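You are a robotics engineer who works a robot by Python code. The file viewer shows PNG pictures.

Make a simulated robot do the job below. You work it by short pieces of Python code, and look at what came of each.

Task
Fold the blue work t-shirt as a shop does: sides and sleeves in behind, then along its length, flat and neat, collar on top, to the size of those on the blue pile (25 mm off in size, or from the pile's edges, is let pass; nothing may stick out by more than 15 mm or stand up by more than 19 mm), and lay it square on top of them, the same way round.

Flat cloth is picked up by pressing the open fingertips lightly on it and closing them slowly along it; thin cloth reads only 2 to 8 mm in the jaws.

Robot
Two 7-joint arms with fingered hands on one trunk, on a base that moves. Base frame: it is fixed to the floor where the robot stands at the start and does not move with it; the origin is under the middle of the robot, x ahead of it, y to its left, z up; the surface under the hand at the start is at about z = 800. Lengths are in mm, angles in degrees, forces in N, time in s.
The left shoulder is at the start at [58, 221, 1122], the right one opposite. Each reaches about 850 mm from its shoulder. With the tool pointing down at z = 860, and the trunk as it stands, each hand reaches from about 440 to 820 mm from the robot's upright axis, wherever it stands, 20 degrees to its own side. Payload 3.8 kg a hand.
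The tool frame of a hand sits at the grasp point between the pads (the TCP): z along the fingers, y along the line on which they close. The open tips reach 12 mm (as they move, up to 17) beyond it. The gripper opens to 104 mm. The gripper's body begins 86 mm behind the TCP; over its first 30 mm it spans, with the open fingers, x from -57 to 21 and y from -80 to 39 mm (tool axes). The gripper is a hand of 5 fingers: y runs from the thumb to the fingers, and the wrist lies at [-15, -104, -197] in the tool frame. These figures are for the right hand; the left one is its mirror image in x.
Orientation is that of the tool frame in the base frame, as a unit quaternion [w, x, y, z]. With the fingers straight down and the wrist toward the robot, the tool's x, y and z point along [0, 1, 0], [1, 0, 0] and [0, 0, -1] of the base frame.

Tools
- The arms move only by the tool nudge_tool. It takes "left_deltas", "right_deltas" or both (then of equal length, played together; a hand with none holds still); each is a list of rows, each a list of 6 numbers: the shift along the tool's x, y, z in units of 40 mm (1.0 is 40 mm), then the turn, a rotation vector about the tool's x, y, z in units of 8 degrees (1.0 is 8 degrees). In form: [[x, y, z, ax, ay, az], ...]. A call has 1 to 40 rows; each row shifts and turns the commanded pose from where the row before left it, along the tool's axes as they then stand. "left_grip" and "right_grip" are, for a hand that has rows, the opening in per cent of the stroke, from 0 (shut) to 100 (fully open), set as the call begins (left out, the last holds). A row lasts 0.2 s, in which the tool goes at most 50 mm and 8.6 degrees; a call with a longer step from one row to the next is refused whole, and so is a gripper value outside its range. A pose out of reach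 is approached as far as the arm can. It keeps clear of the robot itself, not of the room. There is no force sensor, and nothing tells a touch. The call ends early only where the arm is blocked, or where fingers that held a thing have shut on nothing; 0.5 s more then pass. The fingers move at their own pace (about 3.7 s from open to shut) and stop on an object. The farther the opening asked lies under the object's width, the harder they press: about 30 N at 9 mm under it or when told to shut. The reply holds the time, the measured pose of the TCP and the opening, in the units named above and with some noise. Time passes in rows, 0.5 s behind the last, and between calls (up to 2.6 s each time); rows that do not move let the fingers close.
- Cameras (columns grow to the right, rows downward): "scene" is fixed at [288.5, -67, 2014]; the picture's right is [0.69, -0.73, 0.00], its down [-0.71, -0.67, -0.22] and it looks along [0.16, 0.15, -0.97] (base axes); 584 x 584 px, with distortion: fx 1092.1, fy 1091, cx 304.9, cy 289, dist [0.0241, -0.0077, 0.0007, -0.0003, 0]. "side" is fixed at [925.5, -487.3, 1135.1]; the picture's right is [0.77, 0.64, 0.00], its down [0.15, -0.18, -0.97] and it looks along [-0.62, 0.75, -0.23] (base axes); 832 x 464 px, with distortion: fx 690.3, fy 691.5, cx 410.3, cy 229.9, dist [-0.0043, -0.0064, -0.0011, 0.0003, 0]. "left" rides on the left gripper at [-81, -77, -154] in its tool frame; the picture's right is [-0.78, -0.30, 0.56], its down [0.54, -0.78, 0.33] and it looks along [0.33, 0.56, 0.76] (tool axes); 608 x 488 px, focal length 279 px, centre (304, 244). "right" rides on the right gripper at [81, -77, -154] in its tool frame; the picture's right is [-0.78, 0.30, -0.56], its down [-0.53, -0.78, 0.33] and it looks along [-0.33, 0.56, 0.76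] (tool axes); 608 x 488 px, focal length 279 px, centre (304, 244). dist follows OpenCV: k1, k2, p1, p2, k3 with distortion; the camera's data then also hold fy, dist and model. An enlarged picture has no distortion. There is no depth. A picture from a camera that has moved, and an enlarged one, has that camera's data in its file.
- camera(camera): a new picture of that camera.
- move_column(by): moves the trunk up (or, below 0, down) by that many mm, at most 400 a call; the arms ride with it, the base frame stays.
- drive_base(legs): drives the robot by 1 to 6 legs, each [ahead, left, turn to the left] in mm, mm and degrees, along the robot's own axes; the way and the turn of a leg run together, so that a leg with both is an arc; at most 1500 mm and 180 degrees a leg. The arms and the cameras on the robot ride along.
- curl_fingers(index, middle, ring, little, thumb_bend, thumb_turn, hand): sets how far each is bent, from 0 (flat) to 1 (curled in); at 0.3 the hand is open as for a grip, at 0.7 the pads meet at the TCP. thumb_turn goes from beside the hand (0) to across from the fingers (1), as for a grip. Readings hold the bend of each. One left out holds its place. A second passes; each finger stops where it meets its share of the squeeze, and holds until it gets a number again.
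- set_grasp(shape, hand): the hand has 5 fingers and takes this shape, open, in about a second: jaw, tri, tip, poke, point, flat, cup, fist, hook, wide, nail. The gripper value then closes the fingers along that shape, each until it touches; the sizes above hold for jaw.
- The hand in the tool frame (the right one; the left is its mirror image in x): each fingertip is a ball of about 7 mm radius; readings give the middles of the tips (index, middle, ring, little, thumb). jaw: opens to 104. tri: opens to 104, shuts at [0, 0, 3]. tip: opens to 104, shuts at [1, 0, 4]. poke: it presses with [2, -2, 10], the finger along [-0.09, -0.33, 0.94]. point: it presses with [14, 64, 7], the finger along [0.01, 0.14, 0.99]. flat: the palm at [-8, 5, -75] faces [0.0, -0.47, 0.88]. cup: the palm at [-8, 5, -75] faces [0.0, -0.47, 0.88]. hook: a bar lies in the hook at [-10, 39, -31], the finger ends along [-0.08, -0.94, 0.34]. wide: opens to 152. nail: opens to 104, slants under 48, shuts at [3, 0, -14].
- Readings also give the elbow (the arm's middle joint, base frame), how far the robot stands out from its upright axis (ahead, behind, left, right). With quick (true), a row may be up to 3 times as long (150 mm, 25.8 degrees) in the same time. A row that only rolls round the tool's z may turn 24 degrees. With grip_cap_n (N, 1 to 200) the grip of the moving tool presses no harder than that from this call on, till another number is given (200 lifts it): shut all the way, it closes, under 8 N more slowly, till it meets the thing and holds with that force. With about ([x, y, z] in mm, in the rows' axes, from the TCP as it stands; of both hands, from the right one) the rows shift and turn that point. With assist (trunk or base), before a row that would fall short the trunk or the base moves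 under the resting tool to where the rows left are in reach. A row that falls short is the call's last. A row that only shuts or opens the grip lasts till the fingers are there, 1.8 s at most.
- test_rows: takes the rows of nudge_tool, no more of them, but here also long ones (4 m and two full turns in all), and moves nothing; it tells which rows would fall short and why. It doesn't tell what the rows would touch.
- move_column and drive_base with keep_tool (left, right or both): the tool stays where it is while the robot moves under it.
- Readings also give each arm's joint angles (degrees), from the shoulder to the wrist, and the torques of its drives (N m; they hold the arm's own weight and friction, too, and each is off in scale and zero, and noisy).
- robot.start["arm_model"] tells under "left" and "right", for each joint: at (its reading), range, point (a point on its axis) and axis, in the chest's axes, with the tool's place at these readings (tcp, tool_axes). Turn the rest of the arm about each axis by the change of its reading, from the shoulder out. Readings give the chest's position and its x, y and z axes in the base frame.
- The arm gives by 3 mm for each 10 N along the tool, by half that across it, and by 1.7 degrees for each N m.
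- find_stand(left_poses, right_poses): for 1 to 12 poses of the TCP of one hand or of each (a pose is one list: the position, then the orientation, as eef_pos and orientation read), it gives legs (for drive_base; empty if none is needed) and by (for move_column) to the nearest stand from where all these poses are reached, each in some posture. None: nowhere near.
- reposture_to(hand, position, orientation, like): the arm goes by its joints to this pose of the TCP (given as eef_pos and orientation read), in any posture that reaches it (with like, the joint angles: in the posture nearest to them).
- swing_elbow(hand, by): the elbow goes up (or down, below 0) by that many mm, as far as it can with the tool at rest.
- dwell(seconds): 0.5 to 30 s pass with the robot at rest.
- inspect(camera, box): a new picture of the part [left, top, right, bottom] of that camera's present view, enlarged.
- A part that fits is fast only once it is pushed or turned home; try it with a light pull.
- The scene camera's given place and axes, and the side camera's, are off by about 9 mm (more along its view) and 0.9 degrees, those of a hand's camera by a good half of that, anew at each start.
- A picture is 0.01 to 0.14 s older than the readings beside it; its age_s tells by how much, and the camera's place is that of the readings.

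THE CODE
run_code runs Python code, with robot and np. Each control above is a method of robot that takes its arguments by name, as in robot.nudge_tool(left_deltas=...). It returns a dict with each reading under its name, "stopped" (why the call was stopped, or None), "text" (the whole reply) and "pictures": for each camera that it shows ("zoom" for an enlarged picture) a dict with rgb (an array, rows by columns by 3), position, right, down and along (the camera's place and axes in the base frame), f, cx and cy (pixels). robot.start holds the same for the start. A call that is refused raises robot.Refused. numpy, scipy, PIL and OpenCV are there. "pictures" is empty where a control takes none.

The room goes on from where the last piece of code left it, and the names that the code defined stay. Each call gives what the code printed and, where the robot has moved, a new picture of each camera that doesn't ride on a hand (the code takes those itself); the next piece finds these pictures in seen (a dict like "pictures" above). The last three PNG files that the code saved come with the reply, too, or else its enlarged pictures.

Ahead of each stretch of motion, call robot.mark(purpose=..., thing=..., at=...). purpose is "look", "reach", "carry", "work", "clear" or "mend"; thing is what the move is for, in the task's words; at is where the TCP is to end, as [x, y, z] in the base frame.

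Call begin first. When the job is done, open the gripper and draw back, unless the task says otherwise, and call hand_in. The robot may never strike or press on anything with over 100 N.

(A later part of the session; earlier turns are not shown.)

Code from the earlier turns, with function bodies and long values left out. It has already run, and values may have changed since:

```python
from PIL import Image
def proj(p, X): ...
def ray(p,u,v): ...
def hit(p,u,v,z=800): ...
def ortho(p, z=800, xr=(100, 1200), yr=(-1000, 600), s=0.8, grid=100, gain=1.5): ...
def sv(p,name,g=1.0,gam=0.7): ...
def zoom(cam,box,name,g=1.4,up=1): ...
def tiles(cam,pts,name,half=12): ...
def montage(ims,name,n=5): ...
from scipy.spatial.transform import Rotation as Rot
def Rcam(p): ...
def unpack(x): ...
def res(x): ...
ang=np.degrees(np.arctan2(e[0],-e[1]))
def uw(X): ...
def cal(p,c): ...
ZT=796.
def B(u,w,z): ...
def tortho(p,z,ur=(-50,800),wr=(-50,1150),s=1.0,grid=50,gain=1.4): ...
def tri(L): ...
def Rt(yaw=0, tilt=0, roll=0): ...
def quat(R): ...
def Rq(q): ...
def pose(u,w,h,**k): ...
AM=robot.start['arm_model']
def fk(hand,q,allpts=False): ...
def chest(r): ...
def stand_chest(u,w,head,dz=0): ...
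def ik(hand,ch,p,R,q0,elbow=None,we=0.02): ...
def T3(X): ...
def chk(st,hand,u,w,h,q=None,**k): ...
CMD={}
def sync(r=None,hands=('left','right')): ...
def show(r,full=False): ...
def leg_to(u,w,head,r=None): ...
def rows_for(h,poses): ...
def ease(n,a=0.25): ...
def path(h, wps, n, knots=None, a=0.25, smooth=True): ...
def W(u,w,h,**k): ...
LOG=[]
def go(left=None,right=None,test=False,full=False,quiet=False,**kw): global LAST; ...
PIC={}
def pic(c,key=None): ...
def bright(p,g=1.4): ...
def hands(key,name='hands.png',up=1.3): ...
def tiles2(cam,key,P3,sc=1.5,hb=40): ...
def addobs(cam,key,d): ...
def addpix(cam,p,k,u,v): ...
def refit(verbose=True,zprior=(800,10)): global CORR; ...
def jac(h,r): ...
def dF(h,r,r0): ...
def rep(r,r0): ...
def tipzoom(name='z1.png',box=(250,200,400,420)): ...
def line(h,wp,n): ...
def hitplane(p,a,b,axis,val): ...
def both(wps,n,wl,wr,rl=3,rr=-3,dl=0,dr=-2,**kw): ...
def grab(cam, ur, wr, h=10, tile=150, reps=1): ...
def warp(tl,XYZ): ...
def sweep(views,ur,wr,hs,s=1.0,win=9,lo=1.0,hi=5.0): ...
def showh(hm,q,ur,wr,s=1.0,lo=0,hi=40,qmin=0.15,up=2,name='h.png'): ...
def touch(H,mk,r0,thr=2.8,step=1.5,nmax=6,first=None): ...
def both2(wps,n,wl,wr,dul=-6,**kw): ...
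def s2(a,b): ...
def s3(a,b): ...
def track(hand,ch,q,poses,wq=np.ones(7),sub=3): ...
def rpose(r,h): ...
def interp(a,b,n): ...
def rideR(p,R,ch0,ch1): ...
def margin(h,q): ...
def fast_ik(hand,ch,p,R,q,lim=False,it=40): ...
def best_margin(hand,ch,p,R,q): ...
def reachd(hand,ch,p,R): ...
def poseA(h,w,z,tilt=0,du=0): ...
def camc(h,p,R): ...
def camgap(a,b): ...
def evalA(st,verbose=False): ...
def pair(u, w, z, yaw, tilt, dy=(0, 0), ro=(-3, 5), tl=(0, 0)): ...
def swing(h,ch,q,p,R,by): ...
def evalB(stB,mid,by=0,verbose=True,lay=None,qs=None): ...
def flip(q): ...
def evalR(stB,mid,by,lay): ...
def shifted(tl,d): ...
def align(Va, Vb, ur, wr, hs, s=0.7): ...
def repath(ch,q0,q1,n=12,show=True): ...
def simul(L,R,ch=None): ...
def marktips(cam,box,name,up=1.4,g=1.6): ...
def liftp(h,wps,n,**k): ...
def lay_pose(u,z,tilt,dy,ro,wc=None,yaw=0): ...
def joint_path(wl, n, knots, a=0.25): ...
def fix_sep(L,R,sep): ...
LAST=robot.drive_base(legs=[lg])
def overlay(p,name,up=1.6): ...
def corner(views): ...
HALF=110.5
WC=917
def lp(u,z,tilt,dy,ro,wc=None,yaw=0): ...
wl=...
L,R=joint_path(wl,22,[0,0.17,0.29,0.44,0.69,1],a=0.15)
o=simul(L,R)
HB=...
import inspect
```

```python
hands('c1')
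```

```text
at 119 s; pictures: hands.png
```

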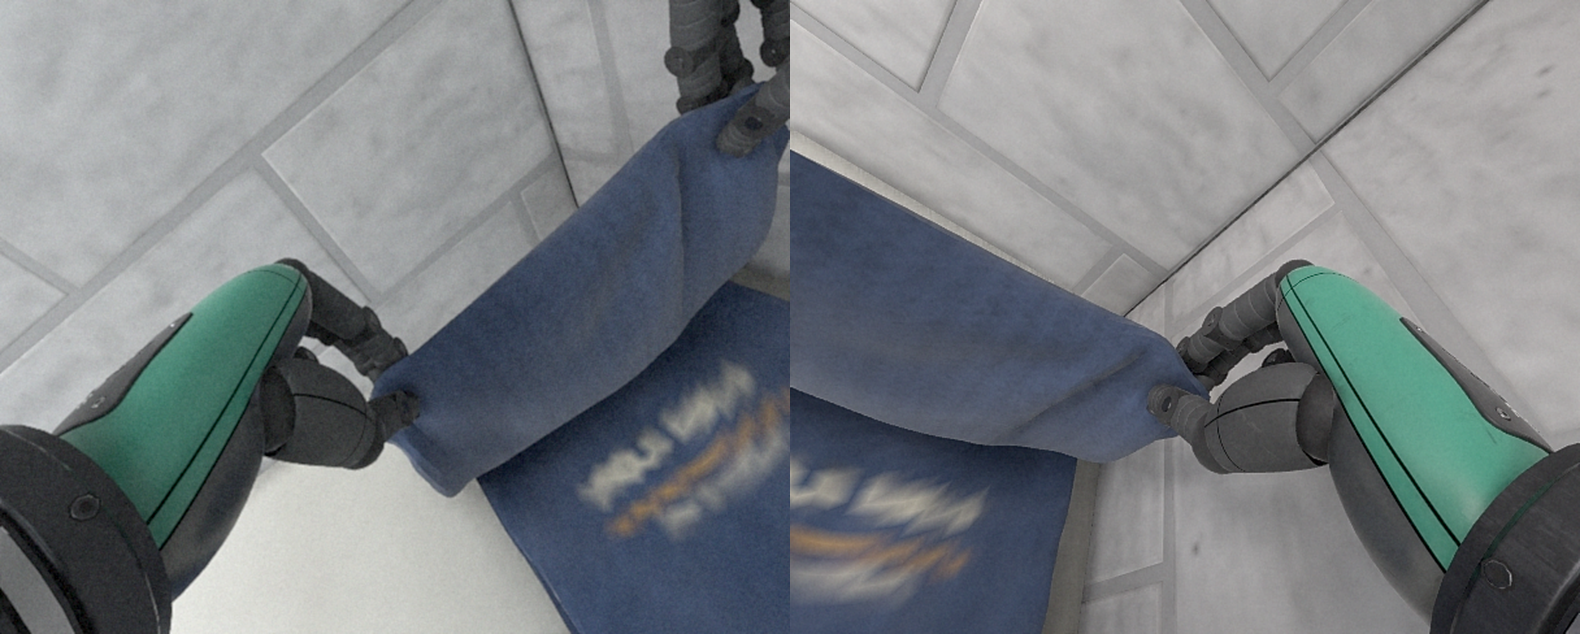

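```python
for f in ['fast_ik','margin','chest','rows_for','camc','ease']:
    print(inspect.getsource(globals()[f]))
print(AM['right']['range'], AM['right']['at'])
for r in LOG[-8:]:
    print(r['t'], T3(np.array(r['right_eef_pos'])), r['right_joint angles'], T3(np.array(r['right_elbow'])).round(), '|', r['left_joint angles'], T3(np.array(r['left_elbow'])).round(), r['chest position'])
print(LAST['text'])
```

```text
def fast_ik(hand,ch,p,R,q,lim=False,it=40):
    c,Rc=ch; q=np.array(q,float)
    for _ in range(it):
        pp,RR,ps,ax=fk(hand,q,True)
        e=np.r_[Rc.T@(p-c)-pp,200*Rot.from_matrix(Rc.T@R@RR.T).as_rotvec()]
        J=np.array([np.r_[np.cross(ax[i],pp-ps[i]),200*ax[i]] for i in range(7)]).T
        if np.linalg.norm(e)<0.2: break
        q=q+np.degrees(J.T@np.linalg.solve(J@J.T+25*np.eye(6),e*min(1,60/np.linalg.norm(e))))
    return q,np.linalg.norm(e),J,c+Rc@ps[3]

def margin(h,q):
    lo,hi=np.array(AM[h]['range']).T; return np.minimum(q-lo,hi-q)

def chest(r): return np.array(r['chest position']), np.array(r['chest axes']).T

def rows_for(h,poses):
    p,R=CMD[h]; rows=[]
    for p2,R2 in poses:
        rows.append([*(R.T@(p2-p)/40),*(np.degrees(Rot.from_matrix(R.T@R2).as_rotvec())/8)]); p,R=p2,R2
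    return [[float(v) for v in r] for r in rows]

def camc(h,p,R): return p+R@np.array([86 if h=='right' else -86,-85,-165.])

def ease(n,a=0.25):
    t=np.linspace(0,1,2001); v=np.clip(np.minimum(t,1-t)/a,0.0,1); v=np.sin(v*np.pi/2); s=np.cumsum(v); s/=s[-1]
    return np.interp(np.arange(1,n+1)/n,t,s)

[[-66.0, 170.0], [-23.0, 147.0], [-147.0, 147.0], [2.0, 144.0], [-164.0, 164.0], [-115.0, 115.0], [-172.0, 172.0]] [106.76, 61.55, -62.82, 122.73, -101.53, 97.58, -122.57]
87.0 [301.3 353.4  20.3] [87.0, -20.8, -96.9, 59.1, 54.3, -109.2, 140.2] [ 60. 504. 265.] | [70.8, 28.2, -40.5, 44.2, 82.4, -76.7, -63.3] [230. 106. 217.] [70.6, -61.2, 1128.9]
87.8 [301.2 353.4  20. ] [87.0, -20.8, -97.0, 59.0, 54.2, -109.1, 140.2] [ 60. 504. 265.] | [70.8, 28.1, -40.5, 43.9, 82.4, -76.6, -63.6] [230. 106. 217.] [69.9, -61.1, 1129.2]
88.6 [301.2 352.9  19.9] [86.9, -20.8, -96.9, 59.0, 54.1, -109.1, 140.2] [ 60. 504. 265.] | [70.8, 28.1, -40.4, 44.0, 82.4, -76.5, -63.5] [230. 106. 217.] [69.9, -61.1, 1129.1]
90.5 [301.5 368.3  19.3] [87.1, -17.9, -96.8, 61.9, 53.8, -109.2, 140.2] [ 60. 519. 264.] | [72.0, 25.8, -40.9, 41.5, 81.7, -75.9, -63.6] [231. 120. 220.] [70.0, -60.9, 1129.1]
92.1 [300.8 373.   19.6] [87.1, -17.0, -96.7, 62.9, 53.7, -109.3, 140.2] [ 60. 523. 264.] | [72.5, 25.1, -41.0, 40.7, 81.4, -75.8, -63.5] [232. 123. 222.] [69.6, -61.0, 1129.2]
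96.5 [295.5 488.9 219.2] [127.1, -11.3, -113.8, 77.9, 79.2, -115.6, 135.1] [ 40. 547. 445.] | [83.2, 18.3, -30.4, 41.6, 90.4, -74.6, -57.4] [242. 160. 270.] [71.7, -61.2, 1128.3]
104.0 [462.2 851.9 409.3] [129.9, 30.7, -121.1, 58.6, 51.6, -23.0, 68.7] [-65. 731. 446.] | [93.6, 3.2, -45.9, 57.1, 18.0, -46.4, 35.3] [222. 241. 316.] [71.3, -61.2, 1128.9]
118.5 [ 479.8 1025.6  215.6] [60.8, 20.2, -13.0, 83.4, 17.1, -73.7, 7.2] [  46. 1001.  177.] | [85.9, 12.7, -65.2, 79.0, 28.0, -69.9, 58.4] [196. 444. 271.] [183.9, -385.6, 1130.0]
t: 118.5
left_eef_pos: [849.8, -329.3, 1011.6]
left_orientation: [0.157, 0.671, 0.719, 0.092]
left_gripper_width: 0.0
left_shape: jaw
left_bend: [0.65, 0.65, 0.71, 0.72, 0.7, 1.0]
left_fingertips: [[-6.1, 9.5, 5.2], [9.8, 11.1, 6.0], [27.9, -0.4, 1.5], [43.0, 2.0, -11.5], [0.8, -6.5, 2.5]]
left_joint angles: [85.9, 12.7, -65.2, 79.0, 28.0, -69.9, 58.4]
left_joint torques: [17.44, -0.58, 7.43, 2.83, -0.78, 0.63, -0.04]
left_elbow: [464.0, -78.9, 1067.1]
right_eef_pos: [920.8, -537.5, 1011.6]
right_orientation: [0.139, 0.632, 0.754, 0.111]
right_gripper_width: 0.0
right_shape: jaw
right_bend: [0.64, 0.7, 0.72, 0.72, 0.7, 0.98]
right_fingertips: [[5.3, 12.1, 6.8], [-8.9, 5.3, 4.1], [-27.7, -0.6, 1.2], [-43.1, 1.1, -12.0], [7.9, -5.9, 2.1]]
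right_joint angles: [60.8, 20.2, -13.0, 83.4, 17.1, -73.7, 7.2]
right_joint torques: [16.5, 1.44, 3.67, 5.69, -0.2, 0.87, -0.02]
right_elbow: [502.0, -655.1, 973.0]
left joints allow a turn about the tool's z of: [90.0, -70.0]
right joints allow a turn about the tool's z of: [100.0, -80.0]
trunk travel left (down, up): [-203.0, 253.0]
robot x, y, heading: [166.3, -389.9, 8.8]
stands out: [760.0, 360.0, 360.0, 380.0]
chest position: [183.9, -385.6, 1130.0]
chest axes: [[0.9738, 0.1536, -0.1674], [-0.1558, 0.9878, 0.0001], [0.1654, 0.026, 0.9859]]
at 119 s; pictures: none, as the robot has not moved
```

```python
def circle(h,ch,p,R,q0,span=45):
    q,e,J,el=fast_ik(h,ch,p,R,q0); out=[(q,el)]
    for sg in (1,-1):
        qq,JJ=q.copy(),J; prev=None; o=[]
        for k in range(span):
            n=np.linalg.svd(JJ)[2][-1]
            if prev is None: n=n*sg*np.sign(n[2])
            elif n@prev<0: n=-n
            prev=n; qq,e,JJ,el2=fast_ik(h,ch,p,R,qq+4*n,it=8)
            if margin(h,qq).min()<0: break
            o.append((qq.copy(),el2))
        out=out+o if sg>0 else o[::-1]+out
    return out,e
ch=chest(LAST)
c,Rc=ch
pp,RR,ps,ax=fk('right',np.array(LAST['right_joint angles']),True)
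print('joints', [T3(c+Rc@x).round() for x in ps])
for nm,P_ in (('now',lp(480,215,20,(-14,-8),(-6,-4))),('380',lp(380,130,12,(-13,-7),(-8,-4))),('300',lp(300,75,9,(-13,-7),(-8,-4))),('268',lp(268,70,0,(-13,-7),(-8,-4)))):
    o,e=circle('right',ch,*P_['right'],LAST['right_joint angles'])
    print(nm,e)
    for q,el in o[::5]: print('   ',q.round(),T3(el).round())
```

```text
joints [array([-156.,  800.,  328.]), array([-168.,  868.,  328.]), array([-110.,  908.,  276.]), array([  46., 1001.,  177.]), array([ 144., 1011.,  224.]), array([ 315., 1003.,  366.]), array([ 360., 1012.,  336.])]
now 0.00043484439637892554
    [ 136.   39. -139.   83.   68.  -29.   62.] [   4. 1071.  451.]
    [ 128.   45. -125.   83.   63.  -36.   56.] [   2. 1090.  418.]
    [ 118.   49. -111.   83.   59.  -42.   51.] [1.000e+00 1.101e+03 3.860e+02]
    [108.  50. -96.  83.  55. -47.  46.] [   2. 1106.  355.]
    [ 97.  50. -81.  83.  50. -52.  41.] [   4. 1105.  324.]
    [ 87.  48. -66.  83.  45. -57.  36.] [   8. 1100.  293.]
    [ 78.  44. -51.  83.  40. -61.  30.] [  14. 1088.  261.]
    [ 70.  38. -37.  83.  33. -66.  23.] [  22. 1068.  229.]
    [ 64.  30. -25.  83.  26. -70.  16.] [  33. 1039.  199.]
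    [ 61.  20. -13.  83.  18. -73.   7.] [  45. 1002.  177.]
    [ 59.  10.  -2.  83.   9. -76.  -2.] [ 59. 958. 164.]
    [ 60.  -0.   9.  83.  -1. -76. -12.] [ 72. 913. 164.]
    [ 63. -10.  20.  83. -10. -75. -22.] [ 83. 869. 176.]
    [ 67. -19.  31.  83. -19. -73. -31.] [ 93. 830. 198.]
380 0.0003458528821437194
    [ 127.   60. -128.  104.   55.  -42.   60.] [ -56. 1132.  389.]
    [ 116.   63. -114.  104.   53.  -46.   55.] [ -60. 1139.  360.]
    [104.  65. -99. 104.  51. -50.  51.] [ -63. 1142.  334.]
    [ 91.  65. -84. 104.  49. -54.  47.] [ -65. 1142.  309.]
    [ 79.  64. -70. 104.  47. -57.  43.] [ -65. 1139.  284.]
    [ 68.  61. -55. 104.  45. -61.  39.] [ -65. 1133.  256.]
    [ 57.  56. -41. 104.  41. -66.  33.] [ -63. 1121.  223.]
    [ 49.  48. -28. 104.  36. -71.  27.] [ -58. 1099.  185.]
    [ 43.  39. -17. 104.  30. -76.  18.] [ -48. 1066.  148.]
    [ 40.  27.  -7. 104.  22. -81.   8.] [ -35. 1023.  117.]
    [ 39.  15.   1. 104.  14. -84.  -2.] [-18. 972.  98.]
    [ 40.   3.   9. 104.   5. -86. -12.] [  0. 919.  93.]
    [ 43.  -8.  17. 104.  -4. -86. -23.] [ 19. 868. 101.]
    [ 48. -19.  26. 104. -12. -85. -33.] [ 37. 820. 123.]
300 9.822818465494508e-05
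    [ 110.   76. -114.  118.   44.  -48.   59.] [-118. 1157.  334.]
    [  97.   77. -100.  118.   43.  -50.   56.] [-122. 1157.  318.]
    [ 83.  77. -85. 118.  43. -52.  54.] [-125. 1157.  304.]
    [ 70.  76. -71. 118.  42. -54.  51.] [-128. 1156.  288.]
    [ 57.  75. -56. 118.  42. -56.  48.] [-130. 1153.  271.]
    [ 45.  71. -42. 118.  41. -59.  44.] [-133. 1148.  248.]
    [ 34.  65. -28. 118.  39. -63.  38.] [-136. 1137.  216.]
    [ 26.  56. -16. 118.  35. -69.  30.] [-136. 1115.  172.]
    [ 22.  44.  -7. 118.  31. -75.  21.] [-130. 1078.  126.]
    [ 21.  31.  -0. 118.  24. -80.  10.] [-117. 1030.   88.]
    [ 22.  18.   6. 118.  17. -84.  -1.] [-99. 975.  63.]
    [ 24.   5.  12. 118.  10. -87. -12.] [-76. 918.  53.]
    [ 27.  -7.  18. 118.   2. -88. -24.] [-51. 862.  58.]
    [ 32. -19.  26. 118.  -6. -88. -35.] [-25. 811.  78.]
268 0.00017765653425084733
    [ 111.   77. -112.  119.   56.  -54.   50.] [-126. 1158.  334.]
    [ 97.  78. -98. 119.  55. -56.  48.] [-128. 1158.  320.]
    [ 84.  78. -83. 119.  54. -58.  46.] [-130. 1158.  306.]
    [ 70.  77. -69. 119.  53. -61.  45.] [-133. 1157.  292.]
    [ 57.  76. -54. 119.  52. -63.  42.] [-135. 1155.  276.]
    [ 45.  72. -40. 119.  50. -66.  39.] [-136. 1150.  253.]
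    [ 34.  66. -26. 119.  47. -71.  35.] [-138. 1139.  221.]
    [ 26.  57. -14. 119.  42. -78.  28.] [-136. 1117.  176.]
    [ 23.  45.  -6. 119.  36. -85.  19.] [-128. 1081.  130.]
    [ 22.  32.   1. 119.  28. -91.   9.] [-114. 1035.   92.]
    [ 23.  19.   6. 119.  19. -95.  -1.] [-95. 982.  67.]
    [ 25.   7.  12. 119.  10. -98. -12.] [-73. 928.  56.]
    [ 28.  -5.  18. 119.   0. -99. -23.] [-48. 874.  60.]
    [ 32. -16.  25. 119.  -9. -98. -34.] [-23. 824.  76.]
at 119 s; pictures: none, as the robot has not moved
```

```python
print(len(LOG))
for i,r in enumerate(LOG):
    print(i,r['t'],np.round(r['robot x, y, heading']),'R',T3(np.array(r['right_eef_pos'])).round(),np.round(r['right_joint angles']).astype(int),'L',T3(np.array(r['left_eef_pos'])).round(),np.round(r['left_joint angles']).astype(int))
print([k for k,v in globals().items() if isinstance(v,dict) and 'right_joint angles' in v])
for k,v in list(globals().items()):
    if isinstance(v,dict) and 'right_joint angles' in v: print(k,v['t'],v['right_joint angles'],T3(np.array(v['right_elbow'])).round())
```

```text
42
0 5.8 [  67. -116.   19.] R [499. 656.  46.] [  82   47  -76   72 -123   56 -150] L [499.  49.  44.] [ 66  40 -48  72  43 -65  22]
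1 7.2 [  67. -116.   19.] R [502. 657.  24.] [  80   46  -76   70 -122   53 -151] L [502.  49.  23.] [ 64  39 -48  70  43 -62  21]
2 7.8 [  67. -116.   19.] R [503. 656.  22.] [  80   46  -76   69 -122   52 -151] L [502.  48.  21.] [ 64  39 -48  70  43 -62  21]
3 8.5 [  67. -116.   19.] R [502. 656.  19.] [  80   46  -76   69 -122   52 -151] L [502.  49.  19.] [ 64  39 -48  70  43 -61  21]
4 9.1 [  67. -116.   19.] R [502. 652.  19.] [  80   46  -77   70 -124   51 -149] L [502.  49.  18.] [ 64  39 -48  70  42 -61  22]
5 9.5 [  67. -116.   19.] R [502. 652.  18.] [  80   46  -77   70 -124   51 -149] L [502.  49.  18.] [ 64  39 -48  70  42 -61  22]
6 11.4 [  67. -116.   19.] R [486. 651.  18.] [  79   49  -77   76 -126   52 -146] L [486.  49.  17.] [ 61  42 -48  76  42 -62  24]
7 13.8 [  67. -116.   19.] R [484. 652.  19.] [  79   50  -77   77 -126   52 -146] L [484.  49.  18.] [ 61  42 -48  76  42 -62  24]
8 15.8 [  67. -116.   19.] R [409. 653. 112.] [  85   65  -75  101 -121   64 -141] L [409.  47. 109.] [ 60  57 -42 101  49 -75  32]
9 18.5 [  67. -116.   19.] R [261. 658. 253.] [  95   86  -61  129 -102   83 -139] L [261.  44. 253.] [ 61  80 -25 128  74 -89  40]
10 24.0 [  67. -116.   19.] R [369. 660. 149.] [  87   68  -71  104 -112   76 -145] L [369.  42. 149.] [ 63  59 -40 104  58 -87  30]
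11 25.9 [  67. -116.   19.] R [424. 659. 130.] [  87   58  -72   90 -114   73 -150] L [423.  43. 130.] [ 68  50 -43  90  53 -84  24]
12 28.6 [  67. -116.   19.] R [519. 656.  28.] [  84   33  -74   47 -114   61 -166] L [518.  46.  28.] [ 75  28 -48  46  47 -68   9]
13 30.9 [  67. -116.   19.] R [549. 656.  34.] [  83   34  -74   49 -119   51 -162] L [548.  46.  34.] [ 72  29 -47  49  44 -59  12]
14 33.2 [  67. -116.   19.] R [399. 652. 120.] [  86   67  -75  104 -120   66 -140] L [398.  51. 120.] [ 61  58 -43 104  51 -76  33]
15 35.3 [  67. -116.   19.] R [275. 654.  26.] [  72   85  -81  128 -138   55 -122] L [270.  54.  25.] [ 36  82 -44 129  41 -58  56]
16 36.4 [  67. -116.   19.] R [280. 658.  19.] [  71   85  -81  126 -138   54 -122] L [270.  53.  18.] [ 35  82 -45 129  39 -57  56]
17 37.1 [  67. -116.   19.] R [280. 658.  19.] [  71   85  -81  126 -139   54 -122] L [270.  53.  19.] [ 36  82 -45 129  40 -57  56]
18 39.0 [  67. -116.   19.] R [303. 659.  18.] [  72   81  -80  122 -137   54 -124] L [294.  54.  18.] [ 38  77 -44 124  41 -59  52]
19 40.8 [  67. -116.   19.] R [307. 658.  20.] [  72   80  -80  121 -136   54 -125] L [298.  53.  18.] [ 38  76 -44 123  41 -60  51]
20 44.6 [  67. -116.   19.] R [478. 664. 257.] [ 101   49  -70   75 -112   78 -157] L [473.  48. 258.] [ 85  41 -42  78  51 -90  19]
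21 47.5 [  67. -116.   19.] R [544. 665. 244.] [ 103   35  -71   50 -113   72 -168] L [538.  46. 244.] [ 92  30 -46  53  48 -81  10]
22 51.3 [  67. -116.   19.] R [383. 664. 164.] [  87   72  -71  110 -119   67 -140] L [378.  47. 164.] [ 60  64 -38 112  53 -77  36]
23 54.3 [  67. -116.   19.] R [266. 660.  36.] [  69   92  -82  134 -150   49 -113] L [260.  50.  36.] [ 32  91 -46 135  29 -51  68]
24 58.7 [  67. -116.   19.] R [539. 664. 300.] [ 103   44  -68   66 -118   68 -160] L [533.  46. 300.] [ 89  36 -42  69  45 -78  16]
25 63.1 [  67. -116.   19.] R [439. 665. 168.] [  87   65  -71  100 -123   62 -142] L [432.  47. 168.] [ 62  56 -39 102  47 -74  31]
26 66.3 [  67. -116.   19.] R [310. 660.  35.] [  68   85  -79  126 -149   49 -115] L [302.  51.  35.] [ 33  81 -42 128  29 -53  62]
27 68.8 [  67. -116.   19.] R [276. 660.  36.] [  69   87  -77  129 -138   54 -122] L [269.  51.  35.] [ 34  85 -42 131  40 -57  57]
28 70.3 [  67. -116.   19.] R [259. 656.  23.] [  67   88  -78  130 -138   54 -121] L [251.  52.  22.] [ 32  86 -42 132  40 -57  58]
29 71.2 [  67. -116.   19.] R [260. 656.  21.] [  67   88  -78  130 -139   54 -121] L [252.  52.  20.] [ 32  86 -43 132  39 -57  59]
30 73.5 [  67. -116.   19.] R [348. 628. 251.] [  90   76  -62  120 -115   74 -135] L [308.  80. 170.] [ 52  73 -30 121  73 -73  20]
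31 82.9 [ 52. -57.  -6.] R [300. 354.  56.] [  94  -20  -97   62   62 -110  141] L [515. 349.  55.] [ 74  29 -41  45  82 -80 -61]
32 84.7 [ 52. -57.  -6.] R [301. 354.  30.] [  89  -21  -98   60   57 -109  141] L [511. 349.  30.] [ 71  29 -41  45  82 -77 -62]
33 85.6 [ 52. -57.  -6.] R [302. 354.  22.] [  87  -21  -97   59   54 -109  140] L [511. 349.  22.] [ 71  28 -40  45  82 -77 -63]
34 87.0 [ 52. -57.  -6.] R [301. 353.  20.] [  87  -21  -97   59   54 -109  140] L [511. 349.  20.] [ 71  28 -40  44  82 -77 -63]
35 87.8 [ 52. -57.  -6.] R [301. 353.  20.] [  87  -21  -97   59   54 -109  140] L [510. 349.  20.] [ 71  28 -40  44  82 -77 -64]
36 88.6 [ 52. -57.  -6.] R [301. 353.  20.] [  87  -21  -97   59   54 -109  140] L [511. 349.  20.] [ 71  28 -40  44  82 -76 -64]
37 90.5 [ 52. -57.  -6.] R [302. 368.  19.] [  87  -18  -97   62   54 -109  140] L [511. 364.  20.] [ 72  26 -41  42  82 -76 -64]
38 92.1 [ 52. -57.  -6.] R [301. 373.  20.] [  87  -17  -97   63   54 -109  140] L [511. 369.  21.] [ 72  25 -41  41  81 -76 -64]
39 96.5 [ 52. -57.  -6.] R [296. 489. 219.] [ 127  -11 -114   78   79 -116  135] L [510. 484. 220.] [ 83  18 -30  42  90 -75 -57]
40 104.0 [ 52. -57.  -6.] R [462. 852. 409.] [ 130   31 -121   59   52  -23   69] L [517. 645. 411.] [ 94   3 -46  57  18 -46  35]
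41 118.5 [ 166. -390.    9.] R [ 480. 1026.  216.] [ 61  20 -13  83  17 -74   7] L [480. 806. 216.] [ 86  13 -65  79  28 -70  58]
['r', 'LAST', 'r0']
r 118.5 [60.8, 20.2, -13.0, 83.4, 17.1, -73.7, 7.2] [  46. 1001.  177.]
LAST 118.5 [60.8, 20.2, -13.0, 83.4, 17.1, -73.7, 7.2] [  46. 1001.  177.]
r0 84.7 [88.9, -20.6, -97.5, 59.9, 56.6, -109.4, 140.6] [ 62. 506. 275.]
at 119 s; pictures: none, as the robot has not moved
```

```python
from scipy.optimize import least_squares
segs=[]
for i in range(len(LOG)-1):
    a,b=LOG[i],LOG[i+1]
    if i in (30,40): continue
    for h in ('left','right'):
        qa,qb=np.array(a[h+'_joint angles']),np.array(b[h+'_joint angles'])
        if np.abs(qa-qb).max()>6: segs.append((h,qa,qb,b['t']-a['t'],i))
def JJ(h,q):
    pp,RR,ps,ax=fk(h,q,True); return np.array([np.r_[np.cross(ax[i],pp-ps[i]),200*ax[i]] for i in range(7)]).T
D=[]
for h,qa,qb,dt,i in segs:
    qm=(qa+qb)/2; n=np.linalg.svd(JJ(h,qm))[2][-1]; n*=np.sign(n[2]); D.append((h,qm,qb-qa,n,dt,i))
    print(i,h[0],'null comp %.1f'%(n@(qb-qa)),'|dq| %.0f'%np.linalg.norm(qb-qa),'dt %.1f'%dt,n.round(2),'qm',qm.round())
```

```text
7 l null comp -0.9 |dq| 34 dt 2.0 [-0.44 -0.28  0.7   0.   -0.31 -0.26 -0.27] qm [ 60.  49. -45.  88.  46. -68.  28.]
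7 r null comp -2.4 |dq| 33 dt 2.0 [-0.55 -0.07  0.75  0.   -0.22  0.23 -0.18] qm [  82.   57.  -76.   89. -123.   58. -143.]
8 l null comp 1.3 |dq| 50 dt 2.7 [-0.54 -0.29  0.69  0.   -0.22 -0.28 -0.15] qm [ 60.  69. -34. 115.  62. -82.  36.]
8 r null comp 2.6 |dq| 47 dt 2.7 [-0.66 -0.06  0.73  0.   -0.1   0.15 -0.06] qm [  90.   76.  -68.  115. -111.   74. -140.]
9 l null comp -0.5 |dq| 41 dt 5.5 [-0.54 -0.29  0.69  0.   -0.23 -0.29 -0.13] qm [ 62.  70. -33. 116.  66. -88.  35.]
9 r null comp -0.1 |dq| 36 dt 5.5 [-0.66 -0.07  0.73  0.   -0.1   0.14 -0.04] qm [  91.   77.  -66.  116. -107.   80. -142.]
10 l null comp 0.8 |dq| 19 dt 1.9 [-0.45 -0.3   0.68  0.   -0.34 -0.29 -0.21] qm [ 65.  54. -42.  97.  55. -86.  27.]
10 r null comp 0.6 |dq| 18 dt 1.9 [-0.58 -0.09  0.74  0.   -0.22  0.23 -0.1 ] qm [  87.   63.  -71.   97. -113.   74. -147.]
11 l null comp 1.6 |dq| 54 dt 2.7 [-0.33 -0.25  0.7   0.   -0.47 -0.25 -0.22] qm [ 71.  39. -46.  68.  50. -76.  17.]
11 r null comp 0.3 |dq| 54 dt 2.7 [-0.43 -0.09  0.74  0.   -0.41  0.26 -0.13] qm [  86.   45.  -73.   68. -114.   67. -158.]
12 l null comp 0.5 |dq| 11 dt 2.3 [-0.25 -0.2   0.73  0.   -0.54 -0.19 -0.21] qm [ 74.  28. -48.  48.  45. -63.  10.]
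12 r null comp -0.1 |dq| 12 dt 2.3 [-0.32 -0.07  0.75  0.   -0.52  0.22 -0.13] qm [  84.   34.  -74.   48. -116.   56. -164.]
13 l null comp -4.2 |dq| 69 dt 2.3 [-0.38 -0.27  0.71  0.   -0.38 -0.25 -0.26] qm [ 67.  44. -45.  77.  47. -68.  23.]
13 r null comp -4.0 |dq| 69 dt 2.3 [-0.49 -0.09  0.75  0.   -0.31  0.25 -0.17] qm [  85.   50.  -75.   76. -119.   59. -151.]
14 l null comp 1.8 |dq| 53 dt 2.1 [-0.6  -0.21  0.71  0.   -0.12 -0.19 -0.2 ] qm [ 48.  70. -44. 116.  46. -67.  44.]
14 r null comp 2.1 |dq| 44 dt 2.1 [-0.66 -0.03  0.73  0.   -0.06  0.12 -0.11] qm [  79.   76.  -78.  116. -129.   60. -131.]
19 l null comp 0.0 |dq| 87 dt 3.8 [-0.5  -0.27  0.7   0.   -0.26 -0.24 -0.24] qm [ 62.  59. -43. 100.  46. -75.  35.]
19 r null comp -2.1 |dq| 79 dt 3.8 [-0.6  -0.07  0.74  0.   -0.17  0.2  -0.15] qm [  86.   65.  -75.   98. -124.   66. -141.]
20 l null comp -1.1 |dq| 30 dt 2.9 [-0.31 -0.25  0.69  0.   -0.52 -0.24 -0.21] qm [ 89.  36. -44.  65.  50. -85.  14.]
20 r null comp 0.1 |dq| 32 dt 2.9 [-0.39 -0.11  0.74  0.   -0.46  0.26 -0.11] qm [ 102.   42.  -70.   63. -113.   75. -162.]
21 l null comp -0.2 |dq| 80 dt 3.8 [-0.39 -0.29  0.69  0.   -0.4  -0.27 -0.23] qm [ 76.  47. -42.  83.  51. -79.  23.]
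21 r null comp 0.2 |dq| 78 dt 3.8 [-0.5  -0.1   0.74  0.   -0.32  0.25 -0.13] qm [  95.   54.  -71.   80. -116.   70. -154.]
22 l null comp 1.3 |dq| 66 dt 3.0 [-0.64 -0.16  0.72  0.   -0.06 -0.12 -0.16] qm [ 46.  77. -42. 124.  41. -64.  52.]
22 r null comp 1.8 |dq| 58 dt 3.0 [-0.69 -0.02  0.72  0.   -0.02  0.06 -0.07] qm [  78.   82.  -77.  122. -134.   58. -127.]
23 l null comp 2.7 |dq| 120 dt 4.4 [-0.53 -0.25  0.72  0.   -0.17 -0.19 -0.27] qm [ 61.  63. -44. 102.  37. -65.  42.]
23 r null comp 0.8 |dq| 108 dt 4.4 [-0.61 -0.06  0.74  0.   -0.11  0.16 -0.18] qm [  86.   68.  -75.  100. -134.   58. -136.]
24 l null comp 0.0 |dq| 49 dt 4.4 [-0.39 -0.31  0.68  0.   -0.38 -0.27 -0.26] qm [ 76.  46. -41.  85.  46. -76.  23.]
24 r null comp 0.7 |dq| 47 dt 4.4 [-0.51 -0.11  0.74  0.   -0.29  0.25 -0.16] qm [  95.   54.  -69.   83. -121.   65. -151.]
25 l null comp -0.9 |dq| 63 dt 3.2 [-0.58 -0.24  0.71  0.   -0.11 -0.18 -0.26] qm [ 48.  69. -41. 115.  38. -63.  46.]
25 r null comp 1.6 |dq| 56 dt 3.2 [-0.66 -0.05  0.73  0.   -0.04  0.11 -0.14] qm [  77.   75.  -75.  113. -136.   56. -129.]
26 l null comp 0.3 |dq| 13 dt 2.5 [-0.68 -0.09  0.72  0.   -0.   -0.06 -0.11] qm [ 33.  83. -42. 130.  35. -55.  60.]
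26 r null comp 0.8 |dq| 15 dt 2.5 [-0.7  -0.01  0.71  0.    0.    0.03 -0.05] qm [  68.   86.  -78.  128. -143.   51. -119.]
29 l null comp 3.2 |dq| 61 dt 2.3 [-0.65 -0.16  0.72  0.   -0.07 -0.15 -0.11] qm [ 42.  79. -36. 126.  56. -65.  39.]
29 r null comp -1.6 |dq| 47 dt 2.3 [-0.68 -0.04  0.72  0.   -0.03  0.08 -0.06] qm [  79.   82.  -70.  125. -127.   64. -128.]
38 l null comp 0.9 |dq| 20 dt 4.4 [-0.16 -0.2   0.69  0.   -0.64 -0.22 -0.02] qm [ 78.  22. -36.  41.  86. -75. -60.]
38 r null comp -38.2 |dq| 54 dt 4.4 [-0.43  0.11  0.46  0.   -0.66 -0.36 -0.17] qm [ 107.  -14. -105.   70.   66. -112.  138.]
39 l null comp 8.1 |dq| 124 dt 7.5 [-0.2  -0.25  0.69  0.   -0.57 -0.23 -0.19] qm [ 88.  11. -38.  49.  54. -60. -11.]
39 r null comp -3.1 |dq| 126 dt 7.5 [-0.37  0.19  0.63  0.   -0.54 -0.34 -0.17] qm [ 128.   10. -117.   68.   65.  -69.  102.]
at 119 s; pictures: none, as the robot has not moved
```

```python
np.set_printoptions(suppress=True)
def chest_at(u,w,head,r=None,dz=0):
    r=r or LAST; x,y,th=r['robot x, y, heading']; c,Rc=chest(r)
    Rz=Rot.from_euler('z',ang+head-th,degrees=True).as_matrix(); n=B(u,w,0)
    return Rz@(c-[x,y,0])+[n[0],n[1],dz], Rz@Rc
def keep_sim(u,w,head,dz=0):
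    u0,w0=uw(LAST['robot x, y, heading'][:2]); h0=LAST['robot x, y, heading'][2]-ang; out={}
    for h in ('left','right'):
        q=np.array(LAST[h+'_joint angles'])
        for s in np.linspace(0.1,1,10):
            ch=chest_at(u0+s*(u-u0),w0+s*(w-w0),h0+s*(head-h0),dz=s*dz); o=track(h,ch,q,[CMD[h]]); q=o[-1][0]
        out[h]=o[-1]
    return out,ch
WP=[lp(380,130,12,(-13,-7),(-8,-4)),lp(300,75,9,(-13,-7),(-8,-4)),lp(268,70,0,(-13,-7),(-8,-4))]
L,R=joint_path(WP,24,[0,0.5,0.88,1])
for st in [(-186,641,-10),(-186,580,-10),(-186,570,-15),(-216,570,-15),(-226,560,-18),(-260,590,-12)]:
    o,ch=keep_sim(*st); print(st)
    for h,P_ in (('left',L),('right',R)):
        t=track(h,ch,o[h][0],P_); el=np.array([x[2] for x in t])
        gap=np.where(el[:,0]>0,el[:,2],np.hypot(el[:,0],el[:,2]))
        print('  ',h,'after drive',o[h][0].round(),o[h][2].round(),'err %.1f'%o[h][1],'| end',t[-1][0].round(),t[-1][2].round(),'max w %.0f'%el[:,1].max(),'table gap %.0f'%gap.min())
```

```text
(-186, 641, -10)
   left after drive [ 86.  12. -65.  79.  28. -70.  58.] [196. 445. 271.] err 0.2 | end [ 68.  16. -72. 108.  28. -91.  77.] [165. 422. 186.] max w 444 table gap 186
   right after drive [ 61.  20. -13.  83.  18. -74.   7.] [  46. 1002.  177.] err 0.2 | end [ 22.  33.   1. 119.  28. -91.  10.] [-115. 1036.   94.] max w 1036 table gap 120
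(-186, 580, -10)
   left after drive [ 89.   1. -67.  65.  26. -67.  59.] [189. 444. 284.] err 0.1 | end [ 71.   4. -73.  95.  27. -90.  78.] [164. 420. 193.] max w 444 table gap 193
   right after drive [ 63.  24.  -9.  77.  23. -70.  -0.] [ 41. 960. 189.] err 0.0 | end [ 22.  36.   7. 112.  34. -87.   3.] [-122.  993.  106.] max w 993 table gap 133
(-186, 570, -15)
   left after drive [ 88.   7. -66.  70.  25. -70.  61.] [208. 437. 280.] err 0.0 | end [ 70.   9. -72.  98.  26. -92.  80.] [181. 421. 190.] max w 437 table gap 190
   right after drive [ 68.  19. -13.  69.  23. -67.  -2.] [ 34. 947. 205.] err 0.1 | end [ 29.  34.  -1. 107.  34. -86.   1.] [-123.  983.  110.] max w 983 table gap 140
(-216, 570, -15)
   left after drive [ 89.   4. -66.  61.  27. -65.  58.] [176. 450. 288.] err 0.1 | end [ 71.   9. -71.  93.  27. -88.  77.] [154. 420. 196.] max w 450 table gap 196
   right after drive [ 74.  16. -15.  57.  22. -62.  -4.] [ 23. 936. 231.] err 0.2 | end [ 35.  32.  -5. 100.  32. -85.   1.] [-126.  980.  116.] max w 980 table gap 153
(-226, 560, -18)
   left after drive [ 90.   6. -65.  60.  26. -65.  57.] [175. 450. 289.] err 0.2 | end [ 71.  11. -70.  92.  27. -88.  77.] [154. 420. 198.] max w 450 table gap 198
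   right after drive [ 81.  11. -16.  44.  23. -56.  -7.] [ 15. 918. 262.] err 0.0 | end [ 41.  29.  -9.  94.  31. -83.  -1.] [-128.  966.  124.] max w 966 table gap 164
(-260, 590, -12)
   left after drive [ 93.  -4. -65.  42.  31. -55.  49.] [115. 488. 306.] err 0.0 | end [ 73.   8. -70.  86.  30. -82.  70.] [105. 425. 205.] max w 486 table gap 205
   right after drive [ 80.  14. -15.  44.  20. -56.  -4.] [ 11. 934. 261.] err 0.0 | end [ 39.  30.  -7.  95.  29. -84.   2.] [-130.  989.  122.] max w 989 table gap 164
at 119 s; pictures: none, as the robot has not moved
```

```python
robot.mark(purpose='carry', thing='blue work t-shirt', at=[float(v) for v in lp(300,75,9,(-13,-7),(-8,-4))['right'][0]])
r=robot.swing_elbow(hand='right',by=-12); LAST=r; show(r,True); print(r['stands out'])
o=simul(L,R)
el=np.array([x[2] for x in o['right']]); print(el[::3].round())
```

```text
t 119.5 stopped None base [-186.2  641.4] -10.1 chest z 1128.9
left [479.6 805.2 215.5] w=0.0 elbow [197. 443. 269.] err [-0.4 -1.3  0.5] rot [-0.1 -0.2 -0.1]
   q [86.0, 12.9, -65.1, 79.3, 28.0, -70.1, 58.4] tq [17.05, -0.45, 7.5, 2.75, -0.8, 0.63, -0.05] 
   tips [[-6.1, 9.5, 5.2], [9.8, 11.1, 6.0], [27.9, -0.4, 1.5], [43.0, 2.0, -11.5], [0.8, -6.5, 2.5]] bend [0.65, 0.65, 0.71, 0.72, 0.7, 1.0]
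right [ 480.1 1026.   215.8] w=0.0 elbow [ 52. 983. 170.] err [ 0.1 -1.5  0.8] rot [ 0.  -0.2  0.1]
   q [60.2, 16.0, -8.4, 83.3, 13.5, -74.8, 3.3] tq [16.65, 1.89, 2.75, 6.55, -0.18, 0.74, 0.01] 
   tips [[5.3, 12.1, 6.8], [-8.9, 5.3, 4.1], [-27.7, -0.6, 1.2], [-43.1, 1.1, -12.0], [7.9, -5.9, 2.1]] bend [0.64, 0.7, 0.72, 0.72, 0.7, 0.98]
[760.0, 360.0, 360.0, 360.0]
left max err 0.2 min margin 24 end q [ 69.  16. -72. 108.  28. -91.  77.] elbow [166. 422. 185.] max elbow w 445
right max err 0.3 min margin 21 end q [ 22.  25.   4. 119.  23. -94.   4.] elbow [-104. 1008.   76.] max elbow w 1008
[[  50.  985.  169.]
 [  38.  988.  154.]
 [  15.  992.  134.]
 [  -9.  996.  116.]
 [ -36.  999.   99.]
 [ -69.  999.   83.]
 [-102.  999.   72.]
 [-104. 1006.   75.]]
at 120 s; pictures: scene, side
```

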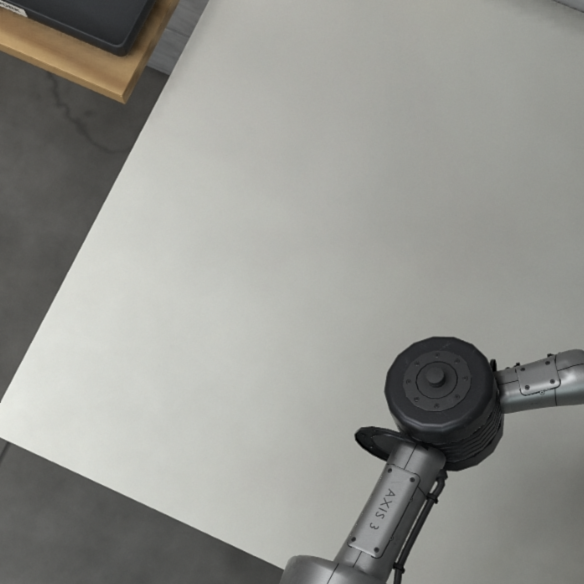

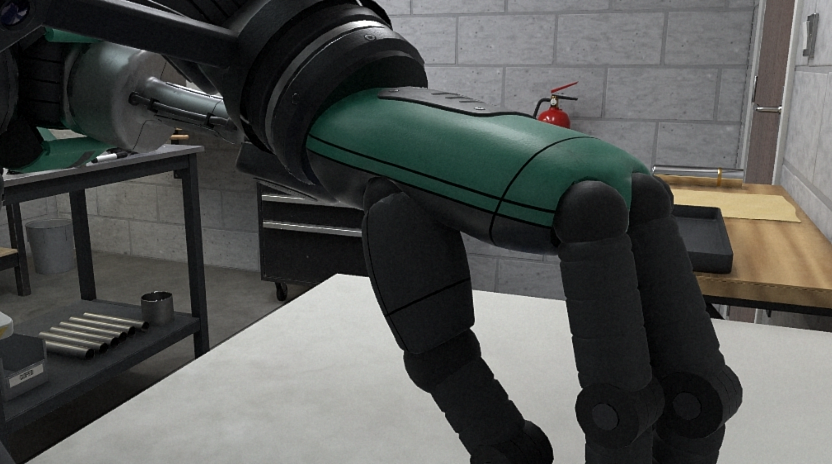

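```python
A=lp(400,147,14,(-13,-7),(-7,-4))
print(camgap(A['left'],A['right']))
L,R=joint_path([A],8,[0,1]); simul(L,R)
r=go(L,R,full=True)
hands('c2')
```

```text
80.71733540649934
left max err 0.2 min margin 36 end q [ 78.  16. -68.  94.  26. -79.  68.] elbow [186. 425. 231.] max elbow w 444
right max err 0.3 min margin 34 end q [ 43.  20.  -4. 100.  18. -81.   3.] elbow [-10. 997. 115.] max elbow w 997
t 121.7 stopped None base [-186.2  641.4] -10.1 chest z 1129.0
left [400.1 805.2 147.2] w=0.0 elbow [186. 424. 232.] err [ 0.1 -1.3  0.2] rot [0.1 0.1 0.3]
   q [78.3, 16.3, -68.4, 94.0, 25.8, -78.6, 67.3] tq [16.17, -1.47, 7.9, 2.72, -0.67, 0.47, -0.1] 
   tips [[-6.1, 9.5, 5.2], [9.8, 11.1, 6.0], [27.9, -0.4, 1.5], [43.0, 2.0, -11.5], [1.7, -7.4, 1.2]] bend [0.65, 0.65, 0.71, 0.72, 0.7, 1.0]
right [ 400.4 1025.4  148.3] w=0.0 elbow [ -8. 992. 114.] err [ 0.4 -2.1  1.3] rot [-0.1  0.  -0.2]
   q [43.5, 19.5, -3.4, 100.6, 16.9, -81.7, 2.5] tq [13.99, 2.43, 3.21, 5.86, -0.22, 0.67, 0.04] 
   tips [[5.1, 10.7, 6.1], [-8.9, 5.3, 4.1], [-27.7, -0.6, 1.2], [-43.1, 1.1, -12.0], [7.9, -5.9, 2.1]] bend [0.64, 0.7, 0.72, 0.72, 0.7, 0.98]
at 122 s; pictures: scene, side, hands.png
```

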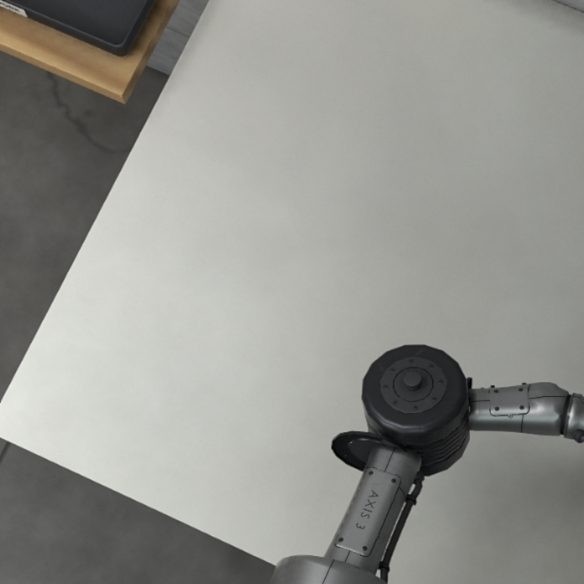

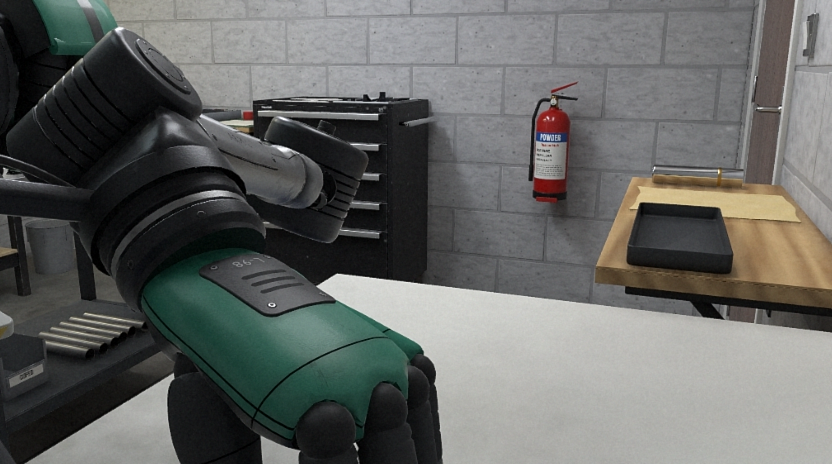

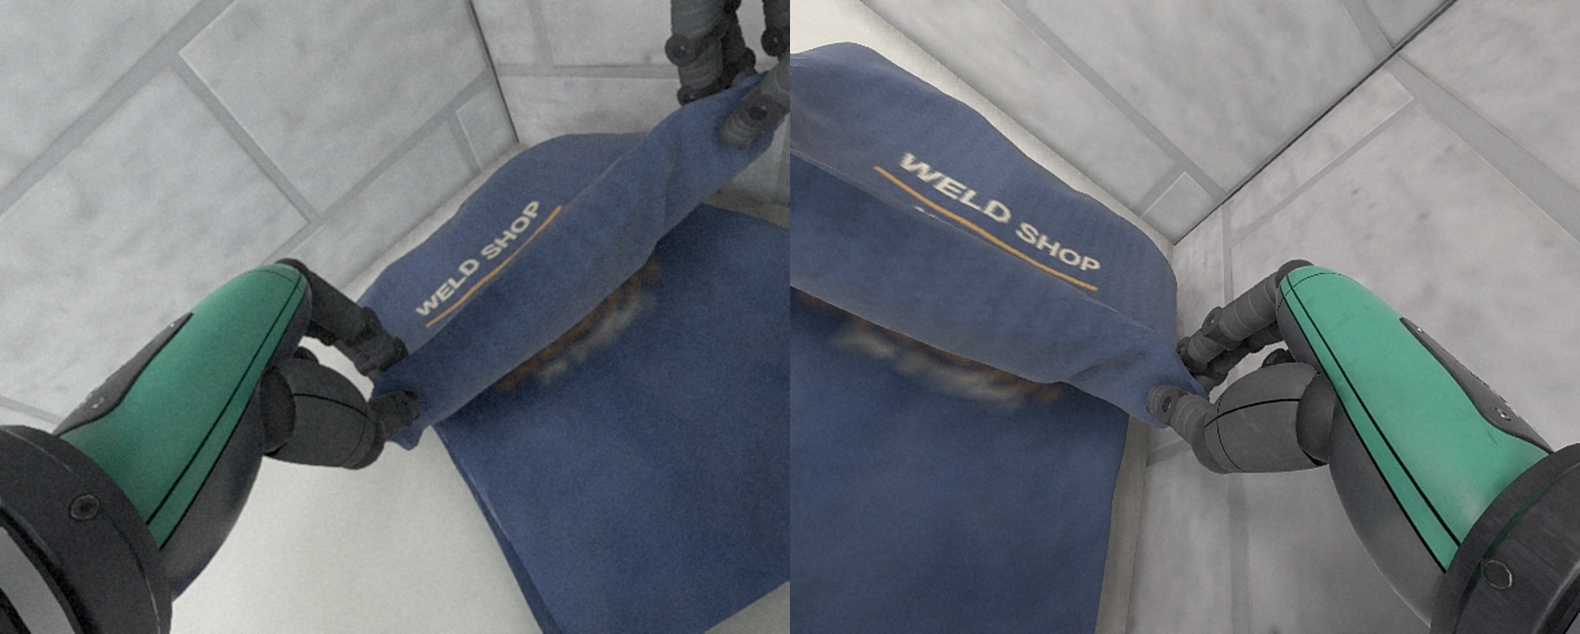

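```python
ims=[tortho(cal(PIC['c2',c],c),ZT+62,ur=(230,760),wr=(730,1130),s=1.9) for c in ('left','right')]
montage(ims,'o.png',2)
a=robot.inspect(camera='left',box=[250,60,560,309])['pictures']['zoom']; b=robot.inspect(camera='right',box=[0,20,320,277])['pictures']['zoom']
PIC['z2','left']=a; PIC['z2','right']=b
print(a['rgb'].shape)
montage([bright(a,1.6).resize((790,634),Image.LANCZOS),bright(b,1.6).resize((790,634),Image.LANCZOS)],'z.png',2)
```

```text
(488, 608, 3)
at 123 s; pictures: o.png, z.png
```

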